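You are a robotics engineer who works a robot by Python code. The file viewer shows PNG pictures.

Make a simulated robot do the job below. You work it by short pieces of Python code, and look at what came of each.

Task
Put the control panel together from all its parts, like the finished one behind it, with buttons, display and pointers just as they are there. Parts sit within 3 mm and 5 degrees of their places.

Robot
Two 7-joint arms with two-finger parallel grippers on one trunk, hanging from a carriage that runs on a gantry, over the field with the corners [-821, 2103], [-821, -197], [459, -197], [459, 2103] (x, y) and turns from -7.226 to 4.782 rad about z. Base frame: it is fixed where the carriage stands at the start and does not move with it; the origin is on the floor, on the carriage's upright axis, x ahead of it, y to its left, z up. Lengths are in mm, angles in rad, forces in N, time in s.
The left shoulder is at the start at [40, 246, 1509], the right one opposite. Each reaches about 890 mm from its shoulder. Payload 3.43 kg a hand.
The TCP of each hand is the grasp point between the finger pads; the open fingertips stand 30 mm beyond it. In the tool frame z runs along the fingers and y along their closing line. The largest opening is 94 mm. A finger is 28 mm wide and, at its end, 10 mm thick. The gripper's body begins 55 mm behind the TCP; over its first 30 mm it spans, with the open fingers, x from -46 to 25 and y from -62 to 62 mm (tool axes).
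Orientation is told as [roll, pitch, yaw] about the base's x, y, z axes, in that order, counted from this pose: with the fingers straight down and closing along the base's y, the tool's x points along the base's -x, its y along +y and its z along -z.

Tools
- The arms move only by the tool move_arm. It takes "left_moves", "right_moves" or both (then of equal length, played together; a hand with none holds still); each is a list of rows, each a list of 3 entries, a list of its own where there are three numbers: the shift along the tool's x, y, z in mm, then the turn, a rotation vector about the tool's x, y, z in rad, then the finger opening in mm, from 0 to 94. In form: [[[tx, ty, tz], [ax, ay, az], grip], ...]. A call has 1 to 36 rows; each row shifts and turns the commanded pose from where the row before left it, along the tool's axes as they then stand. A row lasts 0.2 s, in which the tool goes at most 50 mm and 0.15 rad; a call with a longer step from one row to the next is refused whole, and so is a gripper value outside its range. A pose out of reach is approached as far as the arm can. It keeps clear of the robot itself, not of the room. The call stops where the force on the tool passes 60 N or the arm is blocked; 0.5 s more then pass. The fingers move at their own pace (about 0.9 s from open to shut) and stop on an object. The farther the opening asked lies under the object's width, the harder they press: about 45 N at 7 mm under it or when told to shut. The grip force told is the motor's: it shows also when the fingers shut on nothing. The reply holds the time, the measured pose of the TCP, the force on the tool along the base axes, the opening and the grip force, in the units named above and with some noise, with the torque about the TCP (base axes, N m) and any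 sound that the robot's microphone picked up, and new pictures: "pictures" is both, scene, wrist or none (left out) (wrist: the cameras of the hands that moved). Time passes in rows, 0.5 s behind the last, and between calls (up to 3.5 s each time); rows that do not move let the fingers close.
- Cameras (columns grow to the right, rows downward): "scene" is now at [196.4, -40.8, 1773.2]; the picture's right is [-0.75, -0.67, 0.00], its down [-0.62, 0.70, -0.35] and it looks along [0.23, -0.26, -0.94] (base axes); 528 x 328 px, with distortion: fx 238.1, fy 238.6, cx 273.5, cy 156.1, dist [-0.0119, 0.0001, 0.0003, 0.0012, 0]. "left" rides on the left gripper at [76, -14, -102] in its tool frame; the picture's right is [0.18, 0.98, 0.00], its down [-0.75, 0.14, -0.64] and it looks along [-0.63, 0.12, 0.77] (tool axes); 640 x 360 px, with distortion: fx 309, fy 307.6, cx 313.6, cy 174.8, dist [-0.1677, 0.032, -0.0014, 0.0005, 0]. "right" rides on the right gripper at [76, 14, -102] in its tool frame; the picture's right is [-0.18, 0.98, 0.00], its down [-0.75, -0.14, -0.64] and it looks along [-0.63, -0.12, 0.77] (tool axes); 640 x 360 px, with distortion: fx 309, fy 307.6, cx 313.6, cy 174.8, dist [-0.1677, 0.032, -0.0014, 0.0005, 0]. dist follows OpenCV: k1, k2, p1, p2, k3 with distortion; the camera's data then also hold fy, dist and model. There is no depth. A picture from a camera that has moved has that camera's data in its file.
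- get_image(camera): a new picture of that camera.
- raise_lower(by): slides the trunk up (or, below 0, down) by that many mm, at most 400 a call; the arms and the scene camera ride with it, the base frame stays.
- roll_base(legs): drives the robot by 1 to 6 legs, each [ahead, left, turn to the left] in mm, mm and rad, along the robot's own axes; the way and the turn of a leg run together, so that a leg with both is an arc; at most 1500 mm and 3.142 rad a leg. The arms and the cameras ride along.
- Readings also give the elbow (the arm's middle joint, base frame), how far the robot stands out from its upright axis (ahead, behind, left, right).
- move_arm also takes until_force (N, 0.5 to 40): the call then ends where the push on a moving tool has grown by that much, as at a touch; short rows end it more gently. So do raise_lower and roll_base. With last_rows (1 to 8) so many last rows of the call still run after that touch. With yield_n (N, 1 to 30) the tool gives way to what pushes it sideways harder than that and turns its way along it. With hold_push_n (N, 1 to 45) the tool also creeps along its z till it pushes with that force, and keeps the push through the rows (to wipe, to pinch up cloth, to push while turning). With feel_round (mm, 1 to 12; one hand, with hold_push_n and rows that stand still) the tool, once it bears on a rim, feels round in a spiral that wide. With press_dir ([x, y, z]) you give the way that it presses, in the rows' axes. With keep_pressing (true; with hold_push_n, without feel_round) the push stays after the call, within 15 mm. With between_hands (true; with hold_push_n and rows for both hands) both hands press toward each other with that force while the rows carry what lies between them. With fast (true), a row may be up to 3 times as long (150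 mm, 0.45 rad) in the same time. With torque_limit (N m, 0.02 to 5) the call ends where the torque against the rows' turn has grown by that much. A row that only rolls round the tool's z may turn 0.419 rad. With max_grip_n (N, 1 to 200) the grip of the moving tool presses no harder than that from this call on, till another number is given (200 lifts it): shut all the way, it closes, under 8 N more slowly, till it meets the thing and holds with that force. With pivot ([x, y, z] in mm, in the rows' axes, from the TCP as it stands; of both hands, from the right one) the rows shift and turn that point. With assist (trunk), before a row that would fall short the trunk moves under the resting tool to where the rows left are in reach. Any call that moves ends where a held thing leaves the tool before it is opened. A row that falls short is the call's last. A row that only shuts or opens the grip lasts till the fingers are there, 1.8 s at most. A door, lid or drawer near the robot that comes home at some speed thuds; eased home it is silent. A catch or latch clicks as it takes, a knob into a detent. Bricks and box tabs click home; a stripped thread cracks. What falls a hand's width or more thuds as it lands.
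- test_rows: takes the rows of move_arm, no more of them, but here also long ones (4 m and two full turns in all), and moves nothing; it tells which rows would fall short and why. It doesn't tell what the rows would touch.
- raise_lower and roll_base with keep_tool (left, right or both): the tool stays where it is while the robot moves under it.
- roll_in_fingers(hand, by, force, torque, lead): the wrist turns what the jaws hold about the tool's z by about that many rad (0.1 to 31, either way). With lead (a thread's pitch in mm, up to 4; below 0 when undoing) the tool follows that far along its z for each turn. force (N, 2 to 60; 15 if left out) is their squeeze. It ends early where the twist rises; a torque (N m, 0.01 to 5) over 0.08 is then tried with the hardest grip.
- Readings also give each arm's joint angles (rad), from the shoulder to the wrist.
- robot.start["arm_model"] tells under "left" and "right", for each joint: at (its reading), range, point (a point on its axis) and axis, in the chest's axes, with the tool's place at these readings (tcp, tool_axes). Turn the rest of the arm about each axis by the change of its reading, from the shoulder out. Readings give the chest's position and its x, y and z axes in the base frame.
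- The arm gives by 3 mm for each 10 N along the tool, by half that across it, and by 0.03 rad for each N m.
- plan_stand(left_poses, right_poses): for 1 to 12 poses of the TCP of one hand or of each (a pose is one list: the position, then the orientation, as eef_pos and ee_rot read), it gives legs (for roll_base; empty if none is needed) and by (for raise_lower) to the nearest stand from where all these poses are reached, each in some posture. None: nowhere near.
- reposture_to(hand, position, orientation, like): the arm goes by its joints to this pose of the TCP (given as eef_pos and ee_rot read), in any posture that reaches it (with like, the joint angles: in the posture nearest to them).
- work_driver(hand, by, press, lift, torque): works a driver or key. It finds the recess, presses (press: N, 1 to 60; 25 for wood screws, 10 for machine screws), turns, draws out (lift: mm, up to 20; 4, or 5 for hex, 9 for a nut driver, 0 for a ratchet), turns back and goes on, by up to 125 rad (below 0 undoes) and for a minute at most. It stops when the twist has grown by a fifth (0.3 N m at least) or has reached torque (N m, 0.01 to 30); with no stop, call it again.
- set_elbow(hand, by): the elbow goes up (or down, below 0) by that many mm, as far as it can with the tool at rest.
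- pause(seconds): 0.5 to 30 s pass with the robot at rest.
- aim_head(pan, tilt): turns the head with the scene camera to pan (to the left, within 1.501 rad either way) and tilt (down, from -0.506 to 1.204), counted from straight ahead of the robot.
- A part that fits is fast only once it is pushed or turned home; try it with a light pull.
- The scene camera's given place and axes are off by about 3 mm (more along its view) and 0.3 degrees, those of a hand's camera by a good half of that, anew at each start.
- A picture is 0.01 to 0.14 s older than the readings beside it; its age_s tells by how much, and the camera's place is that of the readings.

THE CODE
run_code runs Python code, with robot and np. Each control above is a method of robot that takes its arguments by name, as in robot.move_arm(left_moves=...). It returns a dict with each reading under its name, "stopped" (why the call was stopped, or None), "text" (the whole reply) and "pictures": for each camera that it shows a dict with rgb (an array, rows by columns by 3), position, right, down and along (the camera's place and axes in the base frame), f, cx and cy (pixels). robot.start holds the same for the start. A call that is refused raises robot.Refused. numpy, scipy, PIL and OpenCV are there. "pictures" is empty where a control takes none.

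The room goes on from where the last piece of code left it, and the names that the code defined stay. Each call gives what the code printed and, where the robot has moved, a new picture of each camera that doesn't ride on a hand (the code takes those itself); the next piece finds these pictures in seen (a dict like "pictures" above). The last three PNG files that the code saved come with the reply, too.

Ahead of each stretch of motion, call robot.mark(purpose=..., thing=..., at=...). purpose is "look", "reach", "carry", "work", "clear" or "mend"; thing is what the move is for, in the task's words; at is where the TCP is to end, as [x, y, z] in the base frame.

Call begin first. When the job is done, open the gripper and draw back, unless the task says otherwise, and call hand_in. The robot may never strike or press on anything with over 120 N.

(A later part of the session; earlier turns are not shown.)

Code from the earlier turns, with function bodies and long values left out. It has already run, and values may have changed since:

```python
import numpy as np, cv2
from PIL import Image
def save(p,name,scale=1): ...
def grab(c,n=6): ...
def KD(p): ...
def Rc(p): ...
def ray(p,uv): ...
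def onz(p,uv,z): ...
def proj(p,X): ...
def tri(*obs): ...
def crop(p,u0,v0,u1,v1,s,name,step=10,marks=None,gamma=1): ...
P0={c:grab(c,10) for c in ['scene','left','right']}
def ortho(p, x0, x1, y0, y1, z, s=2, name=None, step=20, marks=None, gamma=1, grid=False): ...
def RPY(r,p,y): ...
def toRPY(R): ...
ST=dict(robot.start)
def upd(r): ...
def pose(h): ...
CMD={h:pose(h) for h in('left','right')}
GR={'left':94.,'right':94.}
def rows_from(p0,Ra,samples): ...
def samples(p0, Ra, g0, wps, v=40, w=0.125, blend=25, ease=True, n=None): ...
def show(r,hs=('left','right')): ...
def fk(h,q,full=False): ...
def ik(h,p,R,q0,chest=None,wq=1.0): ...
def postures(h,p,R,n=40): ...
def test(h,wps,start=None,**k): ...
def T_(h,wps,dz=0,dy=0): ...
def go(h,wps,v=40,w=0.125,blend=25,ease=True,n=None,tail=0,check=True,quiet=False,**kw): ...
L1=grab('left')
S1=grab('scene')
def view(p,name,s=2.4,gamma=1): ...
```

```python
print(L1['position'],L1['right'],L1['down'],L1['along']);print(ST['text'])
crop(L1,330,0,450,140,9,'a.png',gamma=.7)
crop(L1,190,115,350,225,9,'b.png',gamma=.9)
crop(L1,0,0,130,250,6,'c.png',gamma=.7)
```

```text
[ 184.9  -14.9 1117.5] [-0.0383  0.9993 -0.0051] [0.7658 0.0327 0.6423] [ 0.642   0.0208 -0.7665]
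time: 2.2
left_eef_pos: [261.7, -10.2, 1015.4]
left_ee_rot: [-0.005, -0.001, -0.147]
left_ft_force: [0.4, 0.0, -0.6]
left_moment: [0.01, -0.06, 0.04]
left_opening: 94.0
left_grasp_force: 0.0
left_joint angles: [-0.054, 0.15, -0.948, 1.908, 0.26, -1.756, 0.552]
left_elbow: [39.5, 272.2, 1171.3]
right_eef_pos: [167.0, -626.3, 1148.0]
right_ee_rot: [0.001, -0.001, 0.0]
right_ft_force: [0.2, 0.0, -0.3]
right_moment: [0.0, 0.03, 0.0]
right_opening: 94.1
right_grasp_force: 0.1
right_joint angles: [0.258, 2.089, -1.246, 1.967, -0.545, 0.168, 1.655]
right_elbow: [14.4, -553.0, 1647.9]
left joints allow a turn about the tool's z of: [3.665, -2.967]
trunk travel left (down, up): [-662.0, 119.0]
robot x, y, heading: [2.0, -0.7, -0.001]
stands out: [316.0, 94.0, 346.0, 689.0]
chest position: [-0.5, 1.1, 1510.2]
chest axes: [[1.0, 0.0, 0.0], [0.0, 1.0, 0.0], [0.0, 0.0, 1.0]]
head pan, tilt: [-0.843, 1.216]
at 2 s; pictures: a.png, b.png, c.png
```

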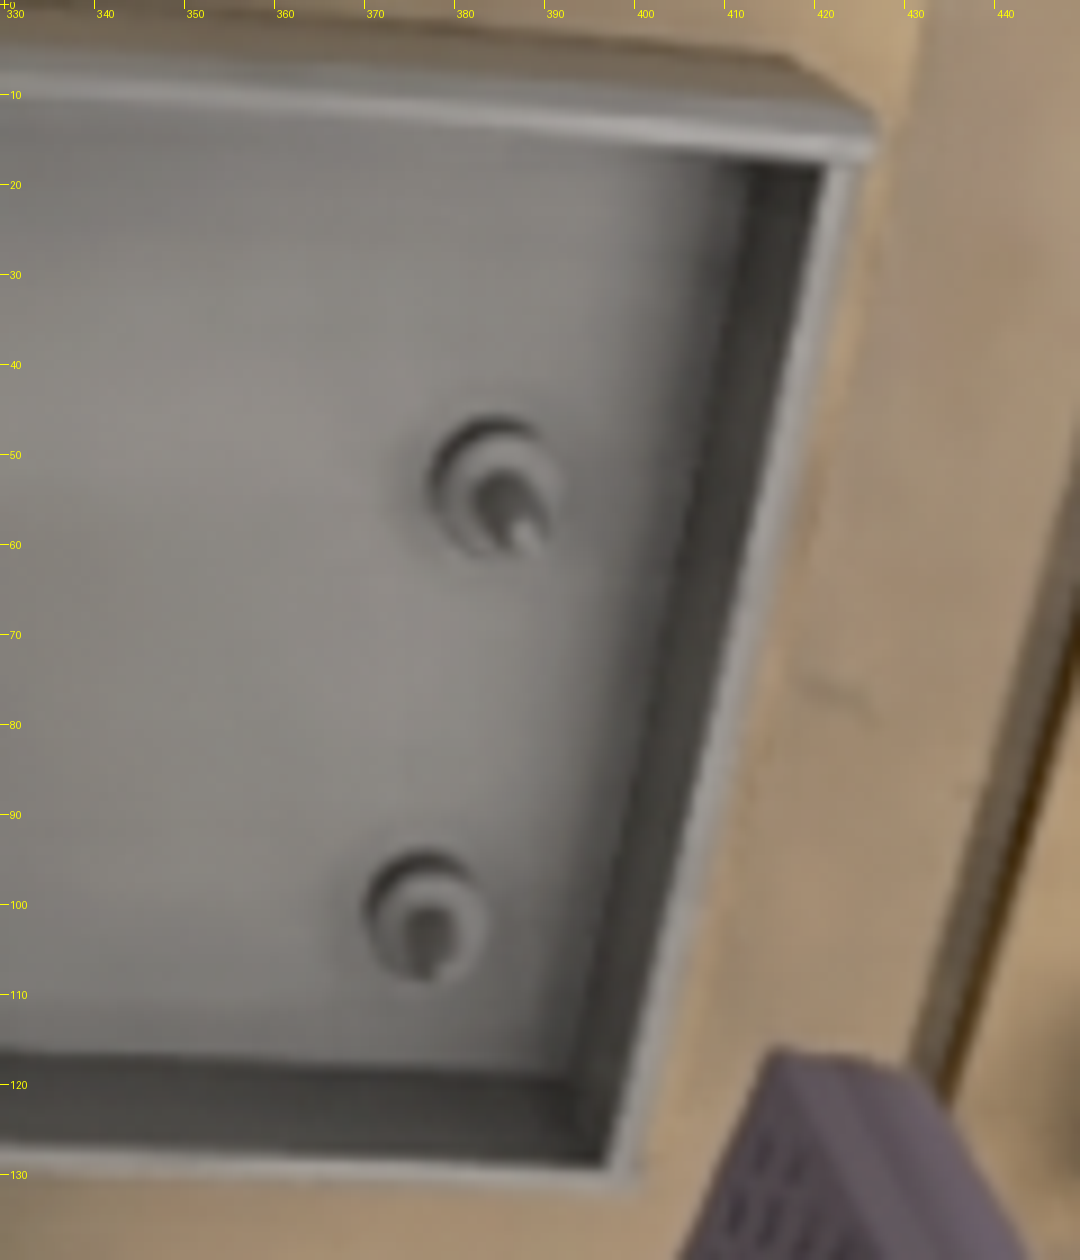

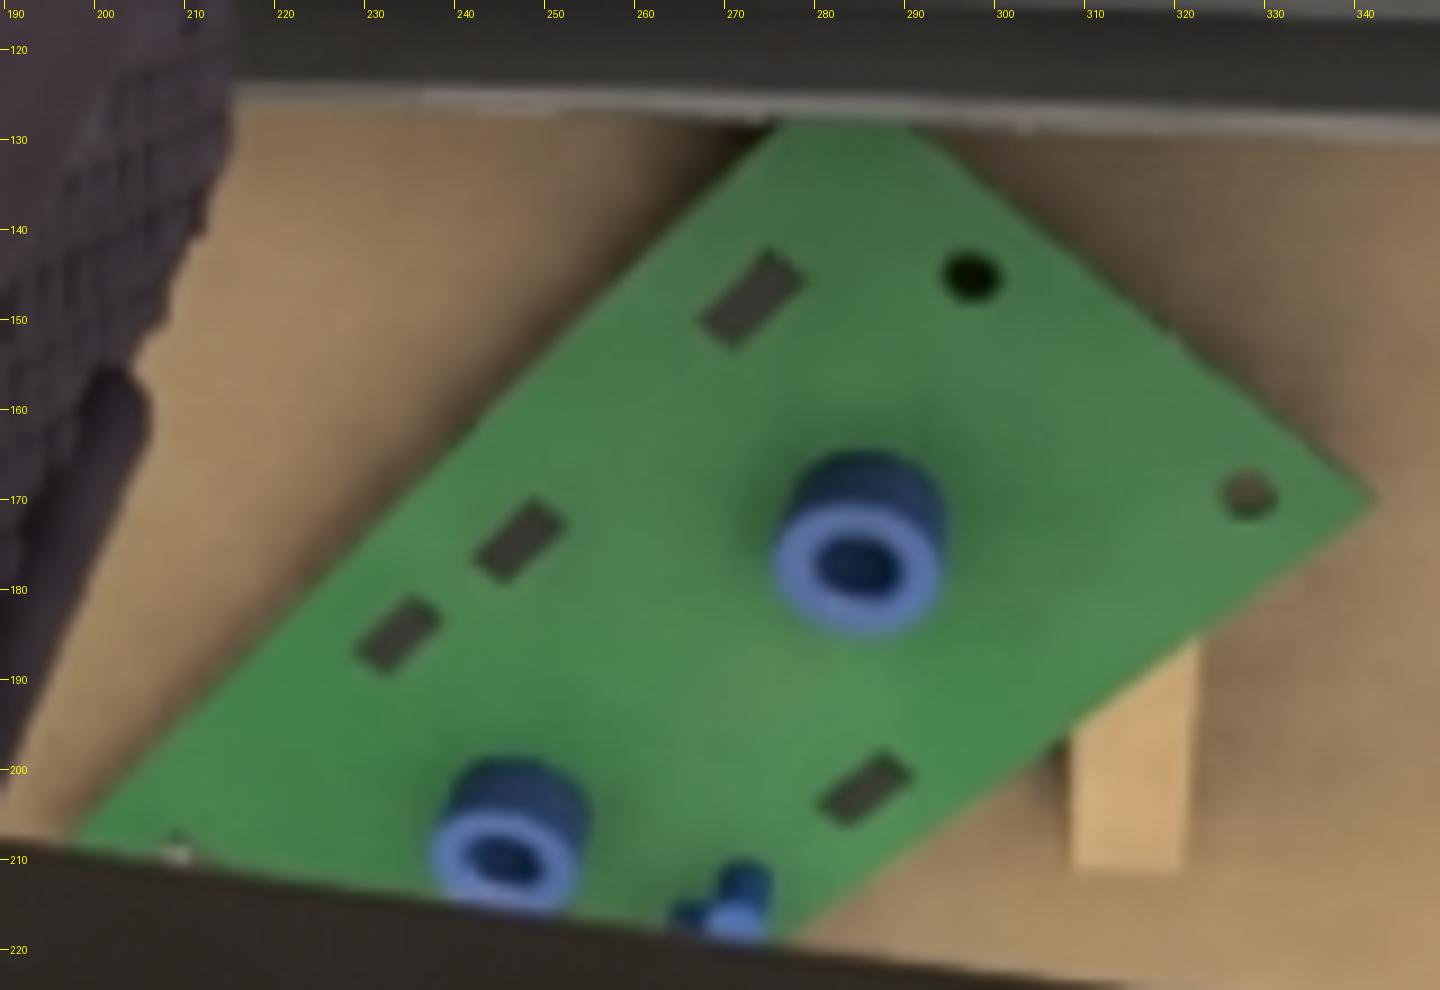

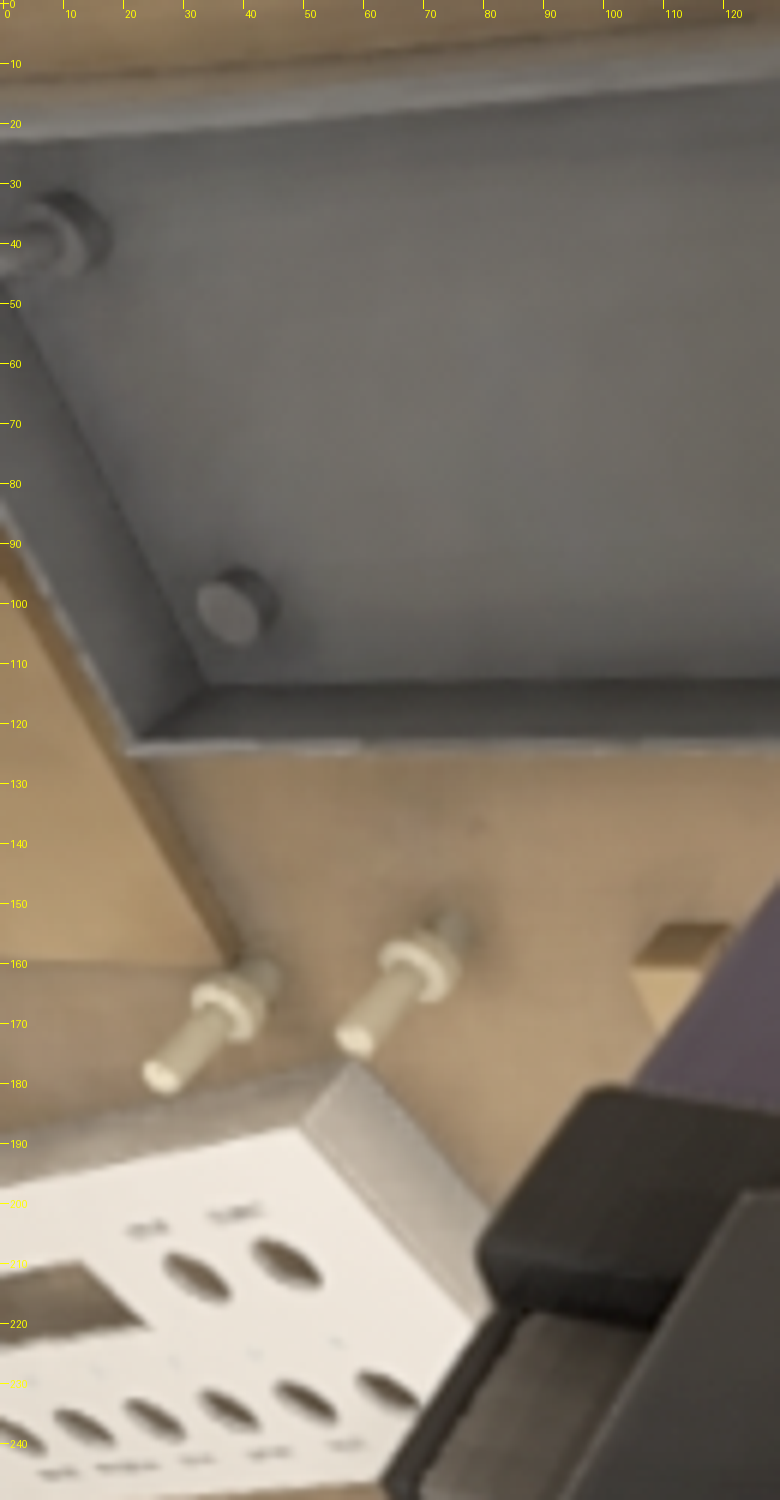

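```python
Rr=P0['right'];S=P0['scene']
print('far right corner',tri((L1,(20.3,125.3)),(Rr,(548.4,106.3)),(S,(293.7,166))))
print('far right boss',tri((L1,(37.3,101.3)),(Rr,(559,86.5))))
print('near right boss',tri((L1,(6,39.5)),(Rr,(570.5,44.3))))
print('floor far right',tri((L1,(34,113.5)),(Rr,(553,97))))
print('shaft1 top',tri((L1,(58.3,172.5)),(Rr,(543.8,141.3))),'collar',tri((L1,(68.3,161.3)),(Rr,(537,132.5))))
print('shaft2 top',tri((L1,(26.3,179)),(Rr,(505.5,142.5))))
print('enc2',tri((L1,(245.3,210)),(Rr,(634.5,148.3)),(S,(230.3,187.7))))
print('enc1',tri((L1,(284.8,177.5)),(S,(231.5,207.2))))
print('hole',tri((L1,(297.3,145.2)),(S,(236,216.5))),tri((L1,(328.2,169.5)),(S,(224.3,218))))
print('corner',tri((L1,(342.5,170)),(S,(221.5,221.3))))
print('rest',tri((L1,(105,160.3)),(Rr,(561.5,128))))
print('tray corner',tri((L1,(37,160)),(S,(288.5,148.5))))
print('fascia corner',tri((L1,(49,187)),(S,(279.5,144.7))))
for z in (879,880):
    print(z,onz(L1,[(20.3,125.3),(400,132),(426.8,16)],z).round(1))
for z in (858,860):
    print(z,onz(L1,[(384.8,54.3),(377,102),(175.5,23.5),(37.3,101.3),(6,39.5)],z).round(1))
ortho(L1,210,480,-330,110,860,3.5,'a.png',20,gamma=.7)
```

```text
far right corner (array([ 328.1, -310.4,  883.7]), [np.float64(2.1), np.float64(0.8), np.float64(0.6)])
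far right boss (array([ 307. , -290.3,  869.4]), [np.float64(0.9), np.float64(0.6)])
near right boss (array([ 243.9, -290.4,  870.6]), [np.float64(1.3), np.float64(0.8)])
floor far right (array([ 320.2, -299.2,  872.9]), [np.float64(0.1), np.float64(0.1)])
shaft1 top (array([ 393. , -299.9,  881.5]), [np.float64(0.6), np.float64(0.4)]) collar (array([ 391.8, -299.6,  860.1]), [np.float64(0.5), np.float64(0.3)])
shaft2 top (array([ 400.9, -359.5,  874.4]), [np.float64(6.4), np.float64(4.9)])
enc2 (array([453.7, -84. , 868.6]), [np.float64(2.9), np.float64(1.2), np.float64(1.0)])
enc1 (array([400.8, -35.8, 866.6]), [np.float64(2.8), np.float64(0.8)])
hole (array([366.3, -22.8, 854.8]), [np.float64(3.2), np.float64(0.9)]) (array([395.5,  10.7, 856.2]), [np.float64(2.7), np.float64(0.8)])
corner (array([394.8,  26.1, 856.9]), [np.float64(2.6), np.float64(0.8)])
rest (array([ 392.5, -250.6,  855.8]), [np.float64(0.2), np.float64(0.1)])
tray corner (array([ 399.9, -362.3,  849.4]), [np.float64(0.6), np.float64(0.2)])
fascia corner (array([ 432.6, -346.1,  866.4]), [np.float64(1.7), np.float64(0.5)])
879 [[ 330.5 -318.9  879. ]
 [ 330.1   68.4  879. ]
 [ 228.    69.   879. ]]
880 [[ 329.9 -317.6  880. ]
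 [ 329.5   68.1  880. ]
 [ 227.8   68.7  880. ]]
858 [[ 266.3   47.1  858. ]
 [ 311.6   47.4  858. ]
 [ 244.3 -127.8  858. ]
 [ 313.7 -303.5  858. ]
 [ 248.2 -305.   858. ]]
860 [[ 265.7   46.7  860. ]
 [ 310.6   46.9  860. ]
 [ 243.8 -126.9  860. ]
 [ 312.7 -301.3  860. ]
 [ 247.7 -302.8  860. ]]
at 2 s; pictures: a.png
```

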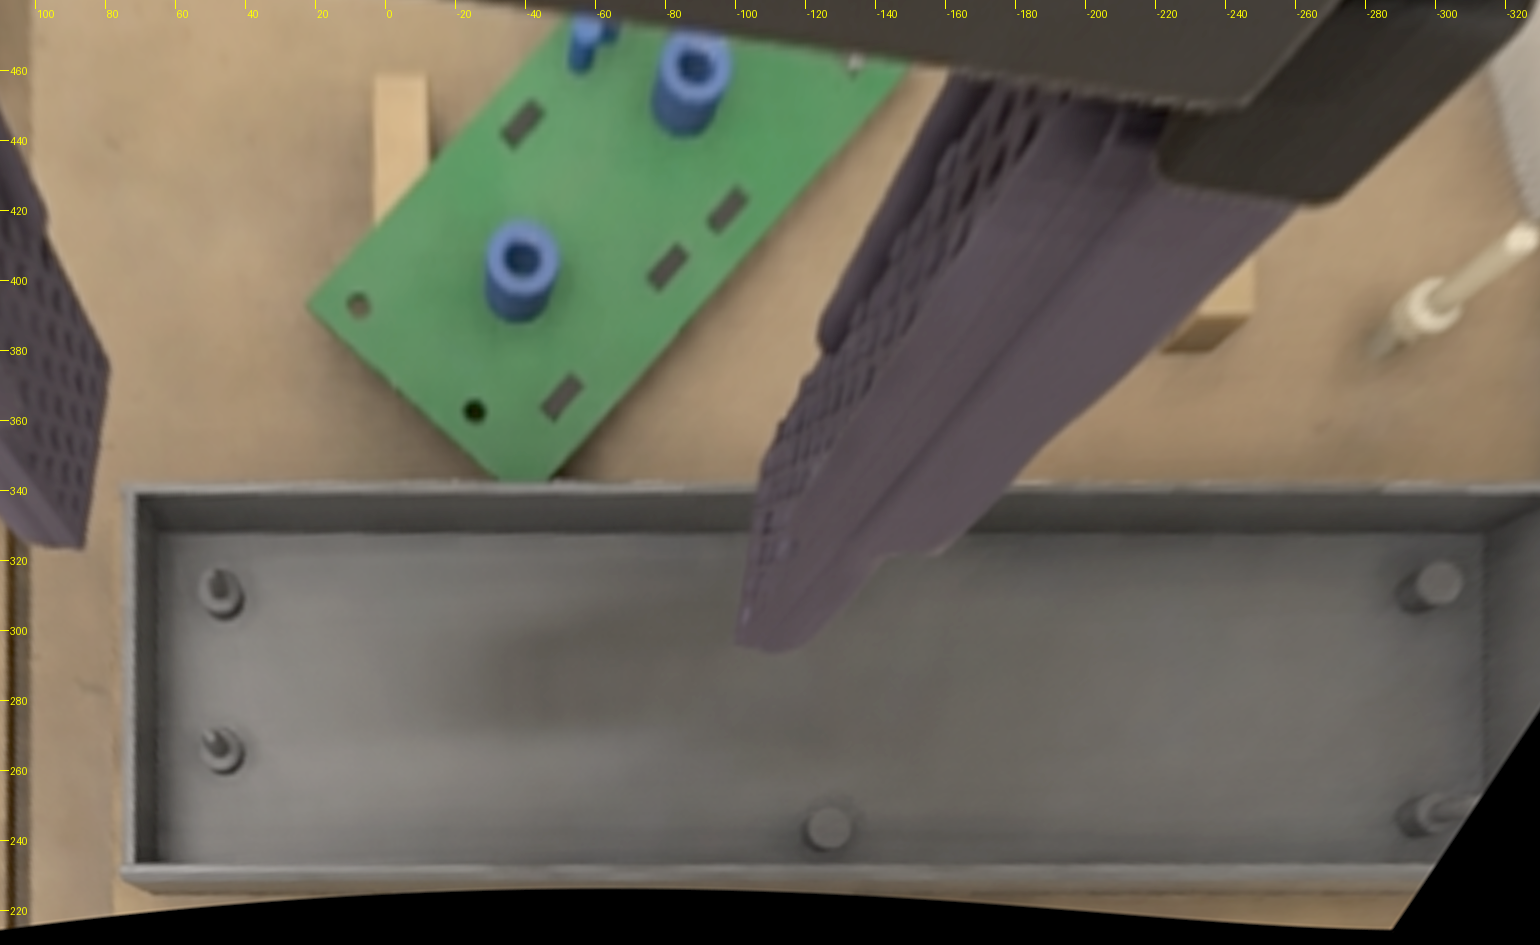

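```python
for dz in (0,60,100):
    print('dz',dz)
    print(' E2 yaw0',T_('left',[((400,-70,940),0),((454,-84,910),0),((454,-84,886),0),((400,-70,950),-.3),((277,-61,930),-.84),((277,-61,903),-.84)],dz))
    print(' E1 .84',T_('left',[((380,-36,940),.84),((401,-36,886),.84),((380,-30,950),.5),((277,10,930),0),((277,10,903),0)],dz))
    print(' E2 .84',T_('left',[((400,-70,940),.84),((454,-84,886),.84),((380,-30,950),.5),((277,-61,930),0),((277,-61,903),0)],dz))
L=P0['left']
print('lower left corner of model',tri((L,(384.3,57.7)),(S1,(187.5,199.5))))
print('upper left',tri((L,(380,160)),(S1,(162,180.5))))
crop(S1,150,95,270,225,10,'a.png')
```

```text
dz 0
 E2 yaw0 every row is in reach
 E1 .84 every row is in reach
 E2 .84 left hand would fall short: row 2 (row 2: the arm would meet the robot's body; short by 77.0 mm and 0.0 rad; another posture of the arm reaches the la
dz 60
 E2 yaw0 left hand would fall short: row 1, 2, 3, 4 (row 1: the arm would meet the robot's body; short by 10.0 mm and 0.017 rad; another posture of the arm rea
 E1 .84 every row is in reach
 E2 .84 left hand would fall short: row 1, 2, 3 (row 1: the arm would meet the robot's body; short by 11.0 mm and 0.07 rad; another posture of the arm reaches
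dz 100
 E2 yaw0 left hand would fall short: row 1, 2, 3, 4 (row 1: the arm would meet the robot's body; short by 3.0 mm and 0.0 rad; another posture of the arm reache
 E1 .84 every row is in reach
 E2 .84 left hand would fall short: row 2, 3 (row 2: the arm would meet the robot's body; short by 76.0 mm and 0.0 rad; another posture of the arm reaches the
lower left corner of model (array([ 493.6,   43.9, 1008. ]), [np.float64(1.5), np.float64(0.4)])
upper left (array([ 575.4,   55.4, 1049.5]), [np.float64(6.8), np.float64(1.9)])
at 2 s; pictures: scene, a.png
```

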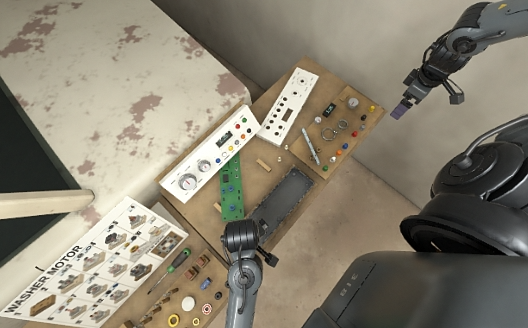

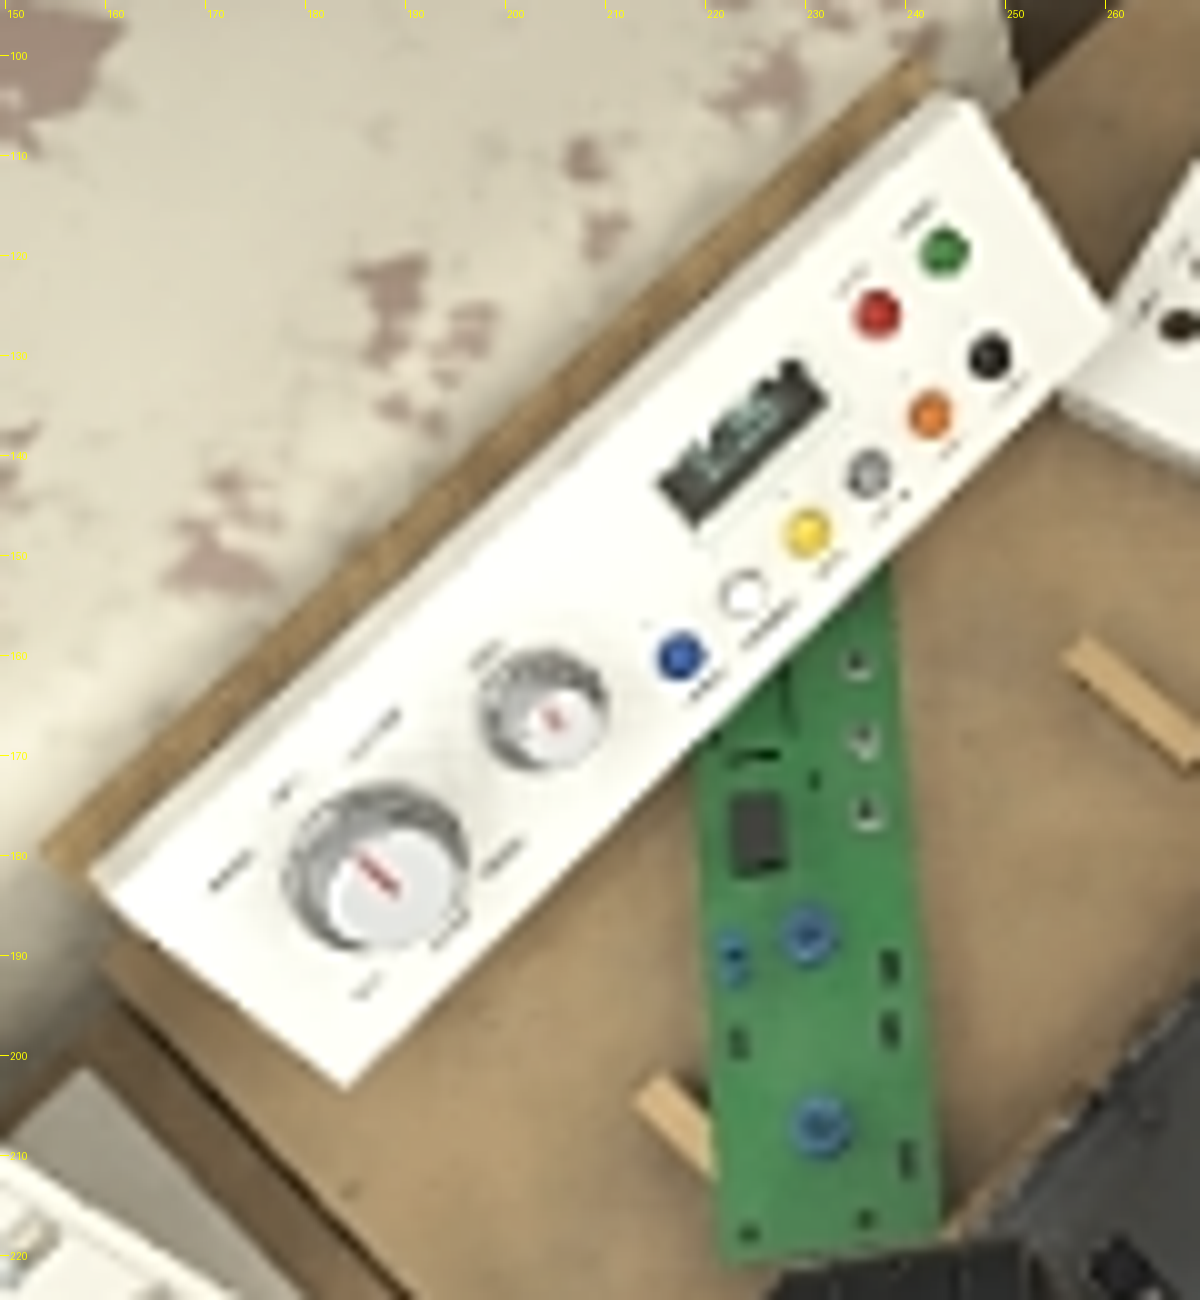

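```python
print('lower left corner of model',tri((L,(384.3,57.7)),(S1,(184,203.3))))
print('upper left',tri((L,(380,160)),(S1,(158.3,182))))
print('lower right',tri((L,(22,9.5)),(S1,(261,126.7)),(Rr,(542,241))))
print('small knob',tri((L,(240,67.3)),(S1,(205.3,167))))
print('big knob',tri((L,(325,81.3)),(S1,(188.7,183.3))))
print('ledge',onz(Rr,[(552,215.5),(639,200)],905).round(0),onz(Rr,[(552,215.5),(639,200)],925).round(0))
```

```text
lower left corner of model (array([517.3,  67. , 935.8]), [np.float64(2.2), np.float64(0.7)])
upper left (array([ 602.2,   71.7, 1009.9]), [np.float64(5.1), np.float64(1.6)])
lower right (array([ 511.1, -315.3,  972.3]), [np.float64(11.3), np.float64(1.4), np.float64(6.9)])
small knob (array([ 515.3,  -67.9, 1037.6]), [np.float64(2.8), np.float64(0.6)])
big knob (array([540.8,   5.8, 976.2]), [np.float64(3.1), np.float64(0.9)])
ledge [[ 557. -244.  905.]
 [ 560.  -44.  905.]] [[ 530. -265.  925.]
 [ 533.  -77.  925.]]
at 2 s; pictures: none, as the robot has not moved
```

```python
def sync(h): CMD[h]=pose(h)
sync('left')
robot.mark(purpose='reach',thing='circuit board',at=[452,-85,886])
r=go('left',[((435,-86,935),RPY(0.06,0,0),70)])
L2=grab('left')
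crop(L2,100,0,560,240,3,'a.png',step=20,gamma=.8)
ortho(L2,370,580,-240,60,855,5,'b.png',20,gamma=.8)
```

```text
t=5.5 stopped=None
 left p=[438.3, -86.7, 935.2] rpy=[0.069, -0.002, -0.002] F=[0.9, 0.6, -0.3] M=[0.02, -0.02, -0.01] open=70.1 gf=0.1 q=[0.49, -0.23, -0.74, 0.85, -0.61, -1.37, 1.34]
 | left joints allow a turn about the tool's z of: [5.76, 0.0]
 rows 8 err [ 3.3 -0.7  0.2]
at 6 s; pictures: scene, a.png, b.png
```

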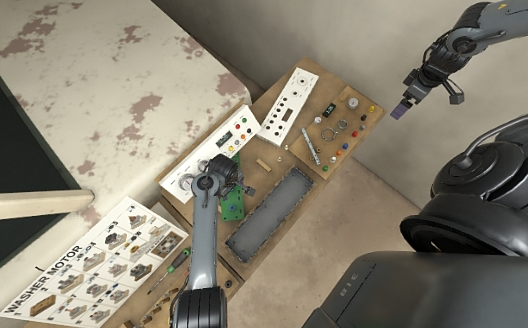

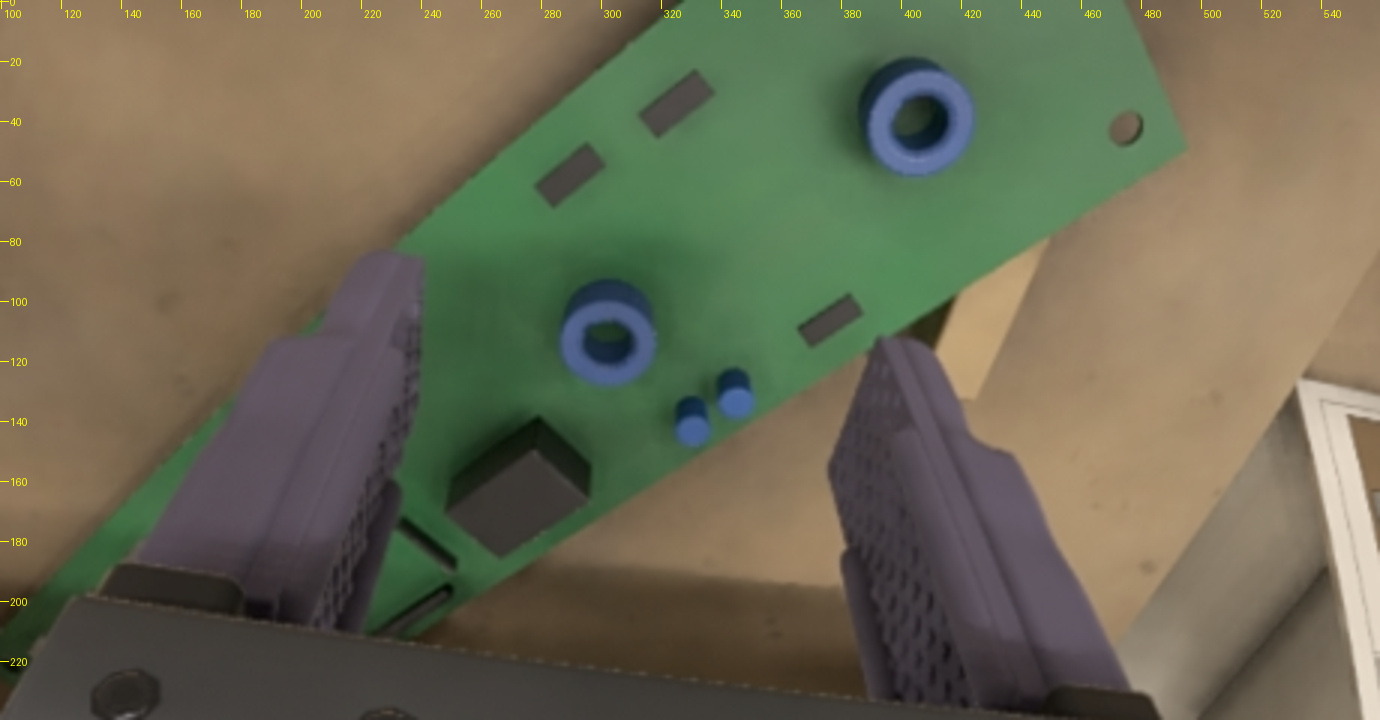

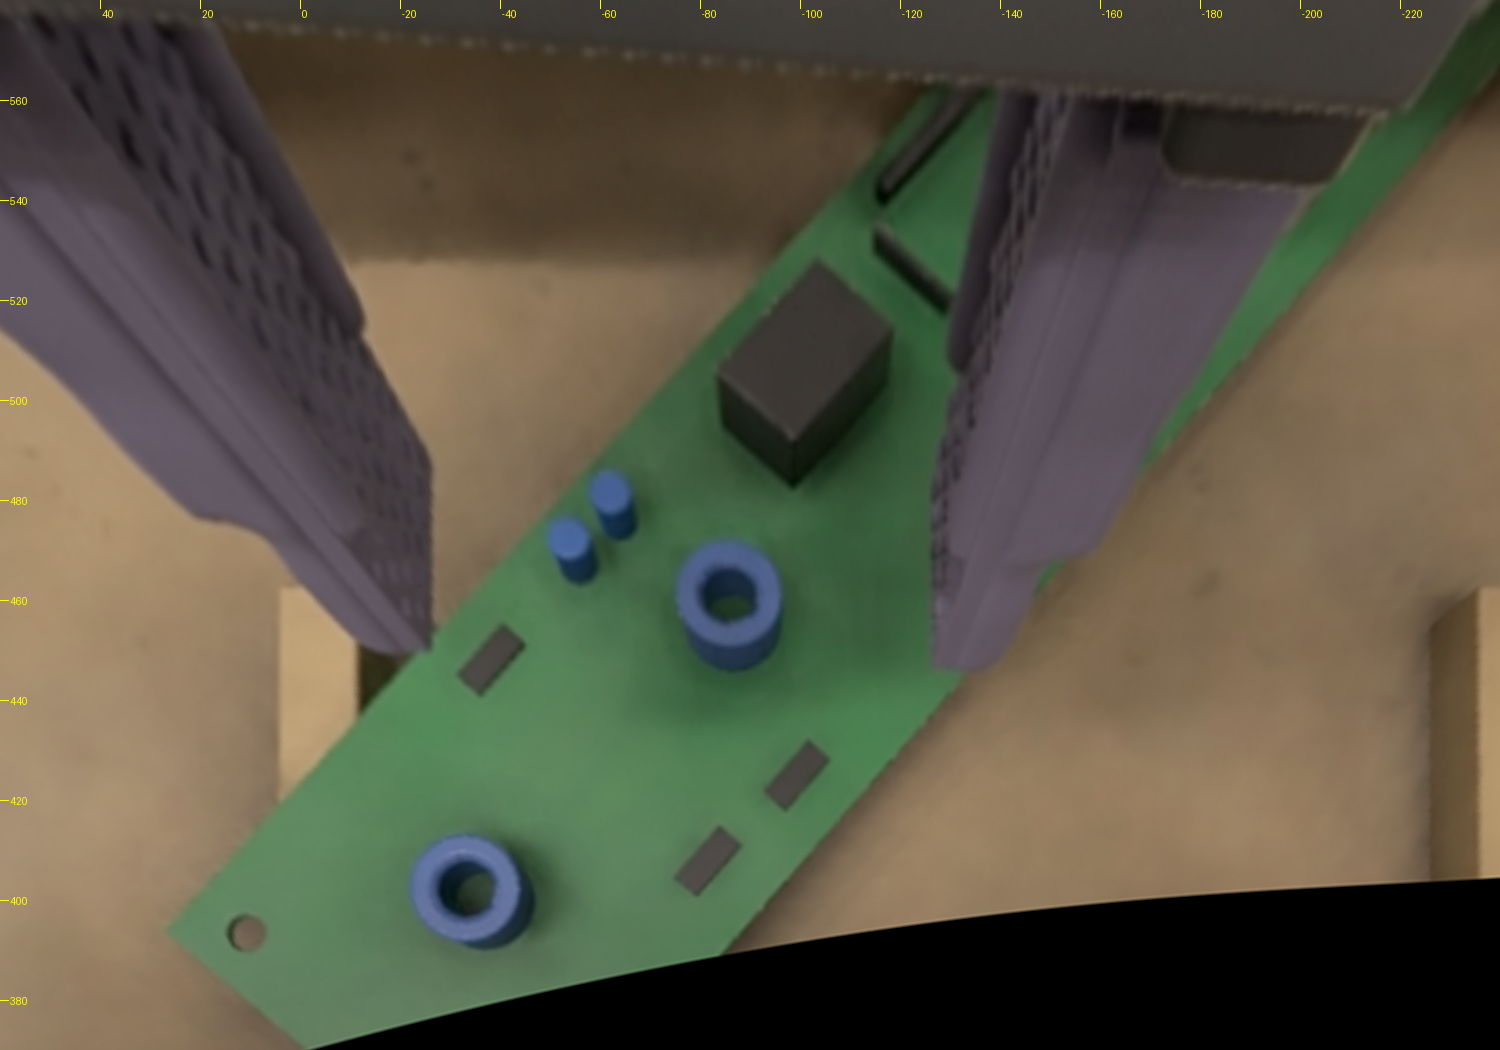

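```python
r=upd(robot.pause(seconds=0.5));show(r,('left',))
L2b=grab('left');print(L2['position'],L2b['position'],np.abs(L2b['rgb'].astype(int)-L2['rgb']).mean())
crop(L2b,270,80,360,160,14,'a.png',gamma=.7)
crop(L2b,370,10,500,80,11,'b.png',gamma=.7)
```

```text
t=6.0 stopped=None
 left p=[438.4, -86.5, 935.1] rpy=[0.066, -0.004, -0.002] F=[0.1, 0.3, -0.2] M=[-0.04, 0.01, 0.0] open=70.1 gf=0.1 q=[0.49, -0.23, -0.74, 0.85, -0.61, -1.37, 1.35]
[ 362.4 -108.8 1034.5] [ 362.4 -108.5 1034.3] 4.670334201388889
at 6 s; pictures: scene, a.png, b.png
```

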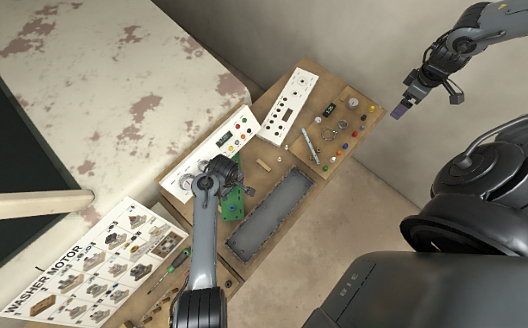

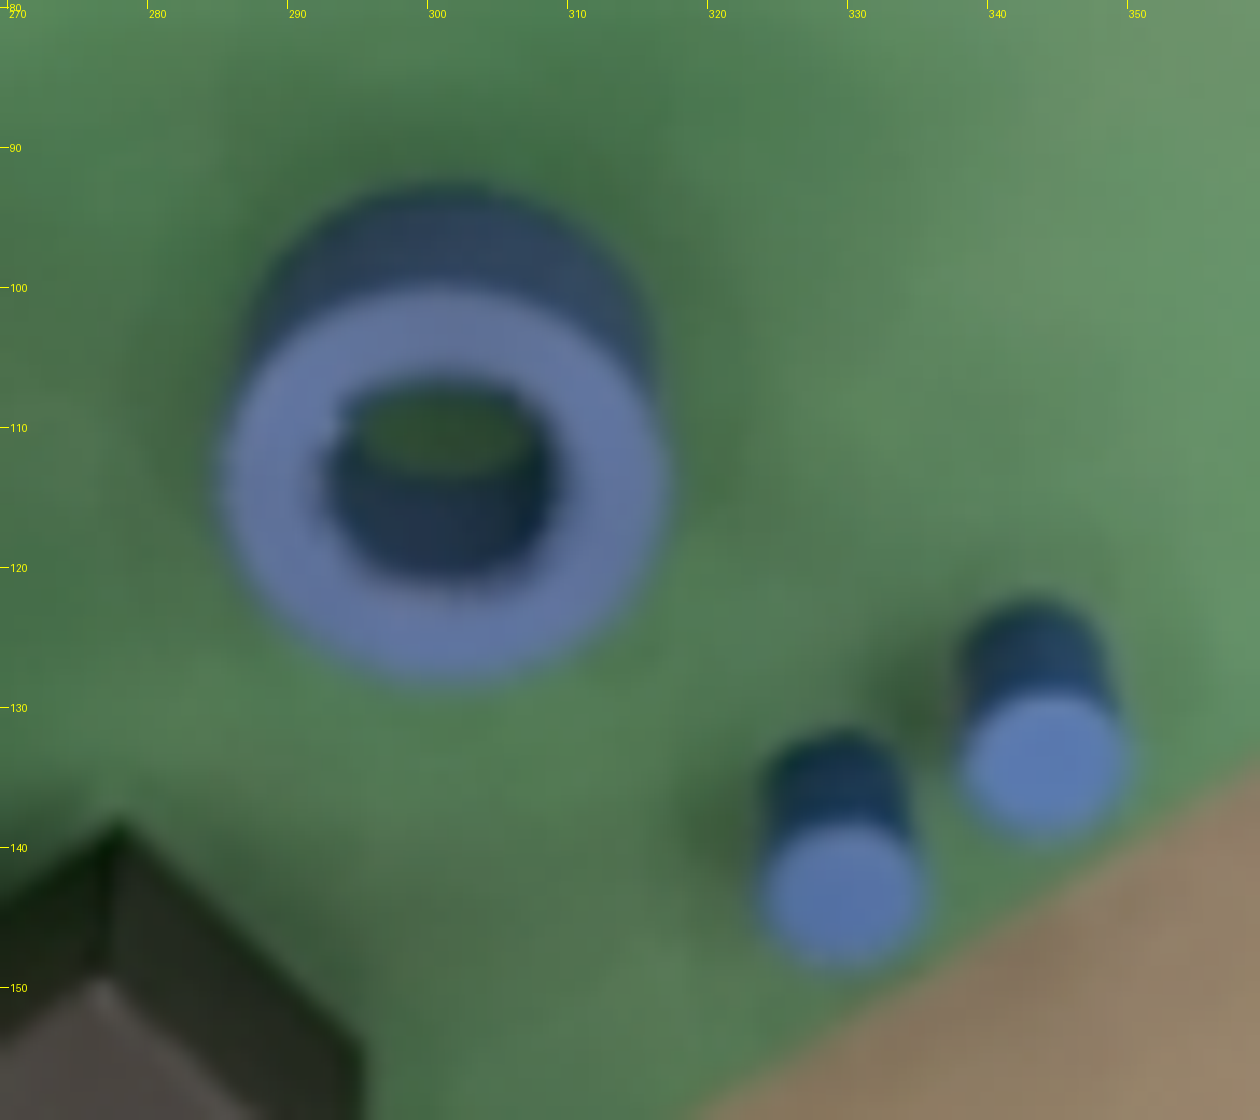

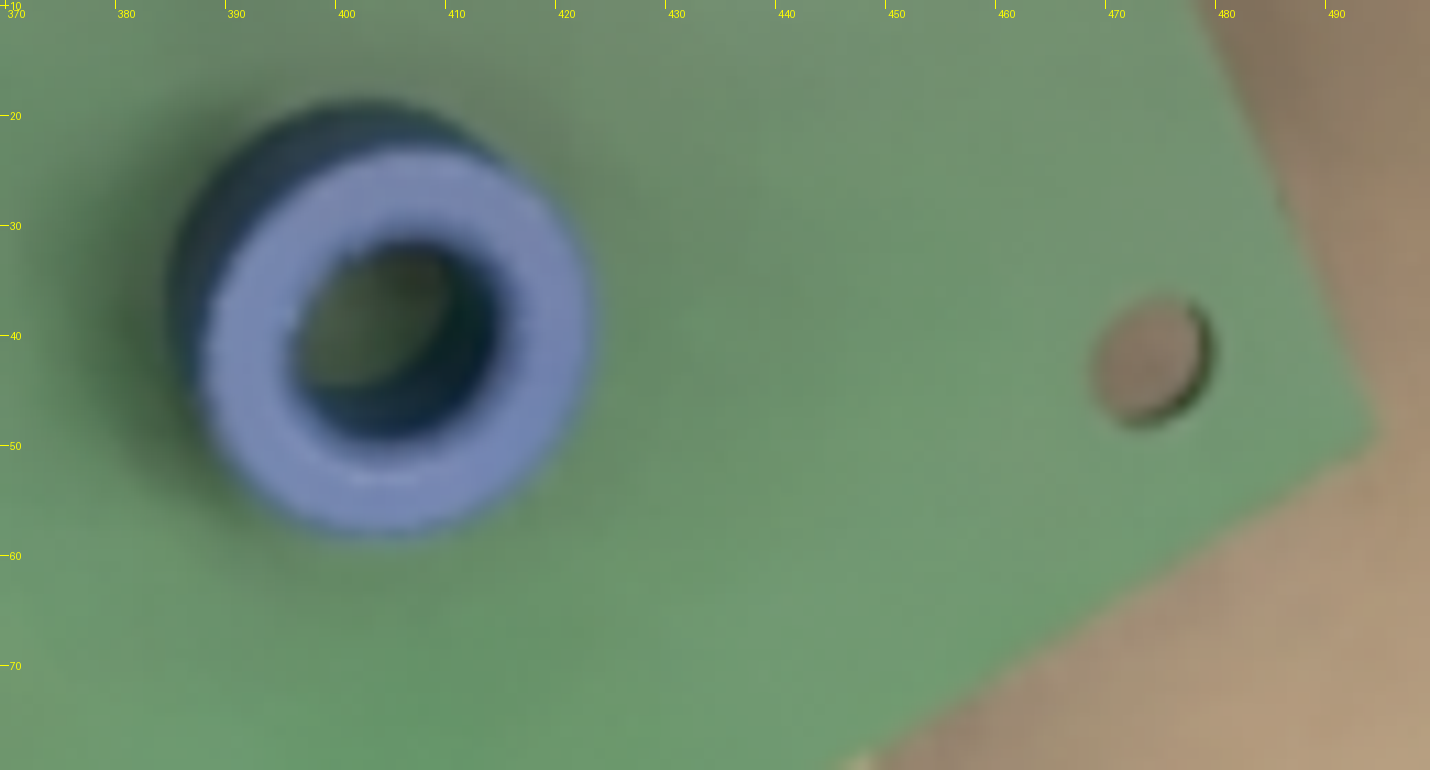

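```python
L2=L2b
print('E2',tri((L1,(245.3,210)),(L2,(301,114.2))),tri((L1,(245.3,210)),(L2,(301,114.2)),(Rr,(634.5,148.3))))
print('E1',tri((L1,(284.8,177.6)),(L2,(405.7,40.8))))
print('H1',tri((L1,(328.2,169.6)),(L2,(474.3,42.3))))
print('A',tri((L1,(342.5,170)),(L2,(495,49))))
print('chip1',tri((L1,(285.5,202.2)),(L2,(375.3,106.8))))
print('chip2',tri((L1,(247,174.7)),(L2,(324,34.3))))
print('chip3',tri((L1,(233.7,185.2)),(L2,(288.5,58.3))))
print('cap',tri((L1,(271,217)),(L2,(344,134))))
print('block',tri((Rr,(617.5,158)),(L2,(278,138))),tri((Rr,(626.5,166)),(L2,(295.5,168))))
print('rest',tri((L1,(320.7,211.5)),(L2,(423.5,132.5))))
```

```text
E2 (array([456.1, -87.7, 864.2]), [np.float64(0.2), np.float64(0.4)]) (array([450.8, -86.9, 870.7]), [np.float64(1.2), np.float64(3.8), np.float64(0.8)])
E1 (array([399.8, -38.7, 867.2]), [np.float64(0.0), np.float64(0.0)])
H1 (array([392.7,   7.4, 859.6]), [np.float64(0.1), np.float64(0.2)])
A (array([393. ,  23. , 859.6]), [np.float64(0.2), np.float64(0.3)])
chip1 (array([447.2, -39.6, 857.3]), [np.float64(0.1), np.float64(0.2)])
chip2 (array([407.8, -82.1, 855.2]), [np.float64(0.2), np.float64(0.3)])
chip3 (array([425.4, -99.7, 854.2]), [np.float64(0.1), np.float64(0.2)])
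cap (array([466.5, -57.2, 864.5]), [np.float64(0.1), np.float64(0.2)])
block (array([478.9, -99.3, 859.7]), [np.float64(0.1), np.float64(0.2)]) (array([490. , -85.9, 874.9]), [np.float64(0.5), np.float64(1.5)])
rest (array([462.2,   2.9, 856. ]), [np.float64(0.3), np.float64(0.6)])
at 6 s; pictures: none, as the robot has not moved
```

```python
def toolcam(p,h):
    t,R=pose(h);q=dict(p)
    q['position']=R.T@(p['position']-t)
    for k in('right','down','along'): q[k]=R.T@p[k]
    return q
TL=toolcam(L2,'left');print(TL['position'],TL['right'],TL['down'],TL['along'])
pts=[(14,35,30),(-14,35,30),(14,-35,30),(-14,-35,30),(14,45,30),(14,-45,30),(10,35,30),(-10,35,30),(10,-35,30),(-10,-35,30)]
crop(L2,190,70,260,170,10,'a.png',marks=proj(TL,pts),gamma=.7)
crop(L2,365,95,445,195,10,'b.png',marks=proj(TL,pts),gamma=.7)
```

```text
[  75.55844144  -15.54129329 -100.74735793] [ 0.18479435  0.98282502 -0.00232541] [-0.75540306  0.14052171 -0.64000931] [-0.62853029  0.11994676  0.7684039 ]
at 6 s; pictures: a.png, b.png
```

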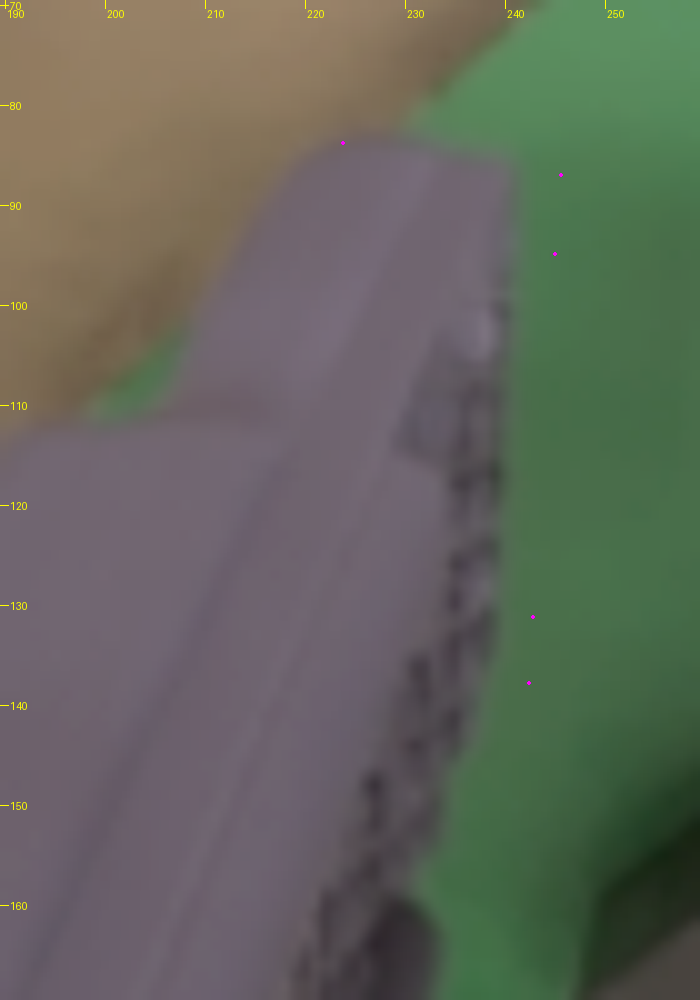

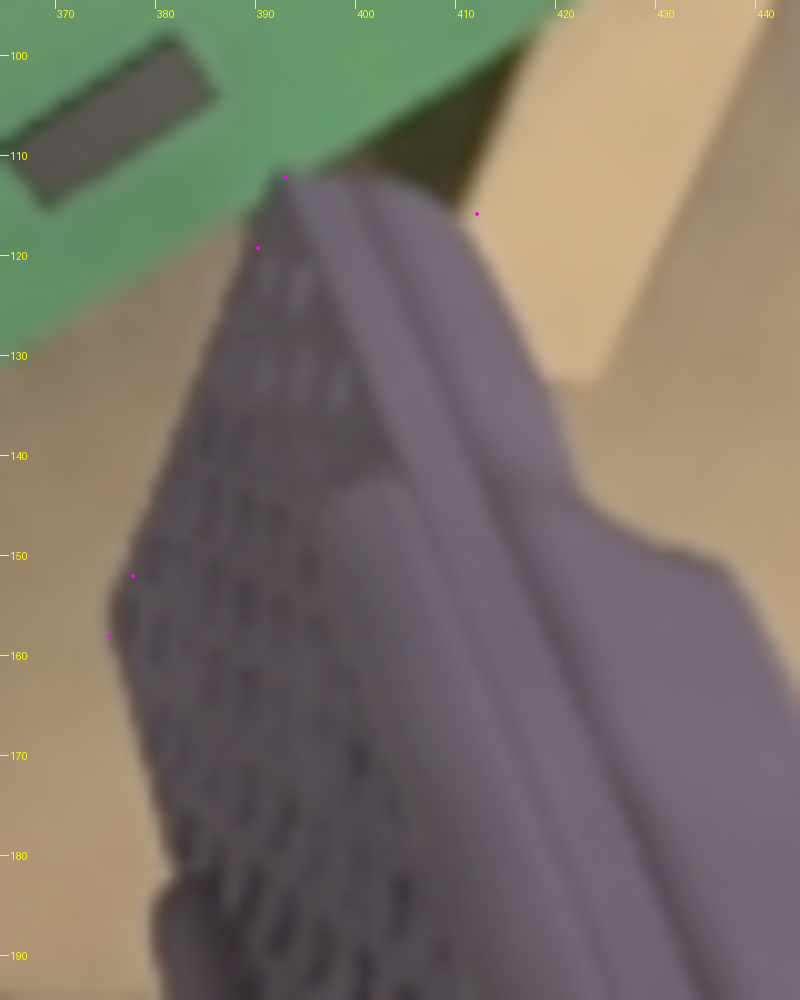

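```python
for p,nm in((P0['left'],'L0'),(P0['right'],'R0')):
    h='left' if nm=='L0' else 'right'
    t=np.array(robot.start[h+'_eef_pos']);R=RPY(*robot.start[h+'_ee_rot'])
    print(nm,(R.T@(p['position']-t)).round(2),[(R.T@p[k]).round(4) for k in('right','down','along')])
crop(L1,185,65,235,165,10,'a.png',gamma=.7)
crop(L1,385,105,445,195,10,'b.png',gamma=.7)
a=np.array(Image.open('a.png'));b=np.array(Image.open('b.png'))
crop(P0['right'],185,105,245,195,10,'a.png',gamma=.7)
crop(P0['right'],405,65,455,165,10,'b.png',gamma=.7)
def hcat(ims,name):
    ims=[np.array(Image.open(i)) if isinstance(i,str) else i for i in ims]
    H=max(i.shape[0] for i in ims)
    Image.fromarray(np.hstack([np.pad(i,((0,H-i.shape[0]),(0,4),(0,0))) for i in ims])).save(name)
hcat(['a.png','b.png'],'b.png');hcat([a,b],'a.png')
```

```text
L0 [  77.88  -15.78 -102.38] [array([ 0.1866,  0.9825, -0.0011]), array([-0.7544,  0.1426, -0.6407]), array([-0.6292,  0.1202,  0.7678])]
R0 [  76.2    14.7  -102.66] [array([-1.836e-01,  9.830e-01,  8.000e-04]), array([-0.7543, -0.1405, -0.6413]), array([-0.6302, -0.1184,  0.7673])]
at 6 s; pictures: b.png, a.png
```

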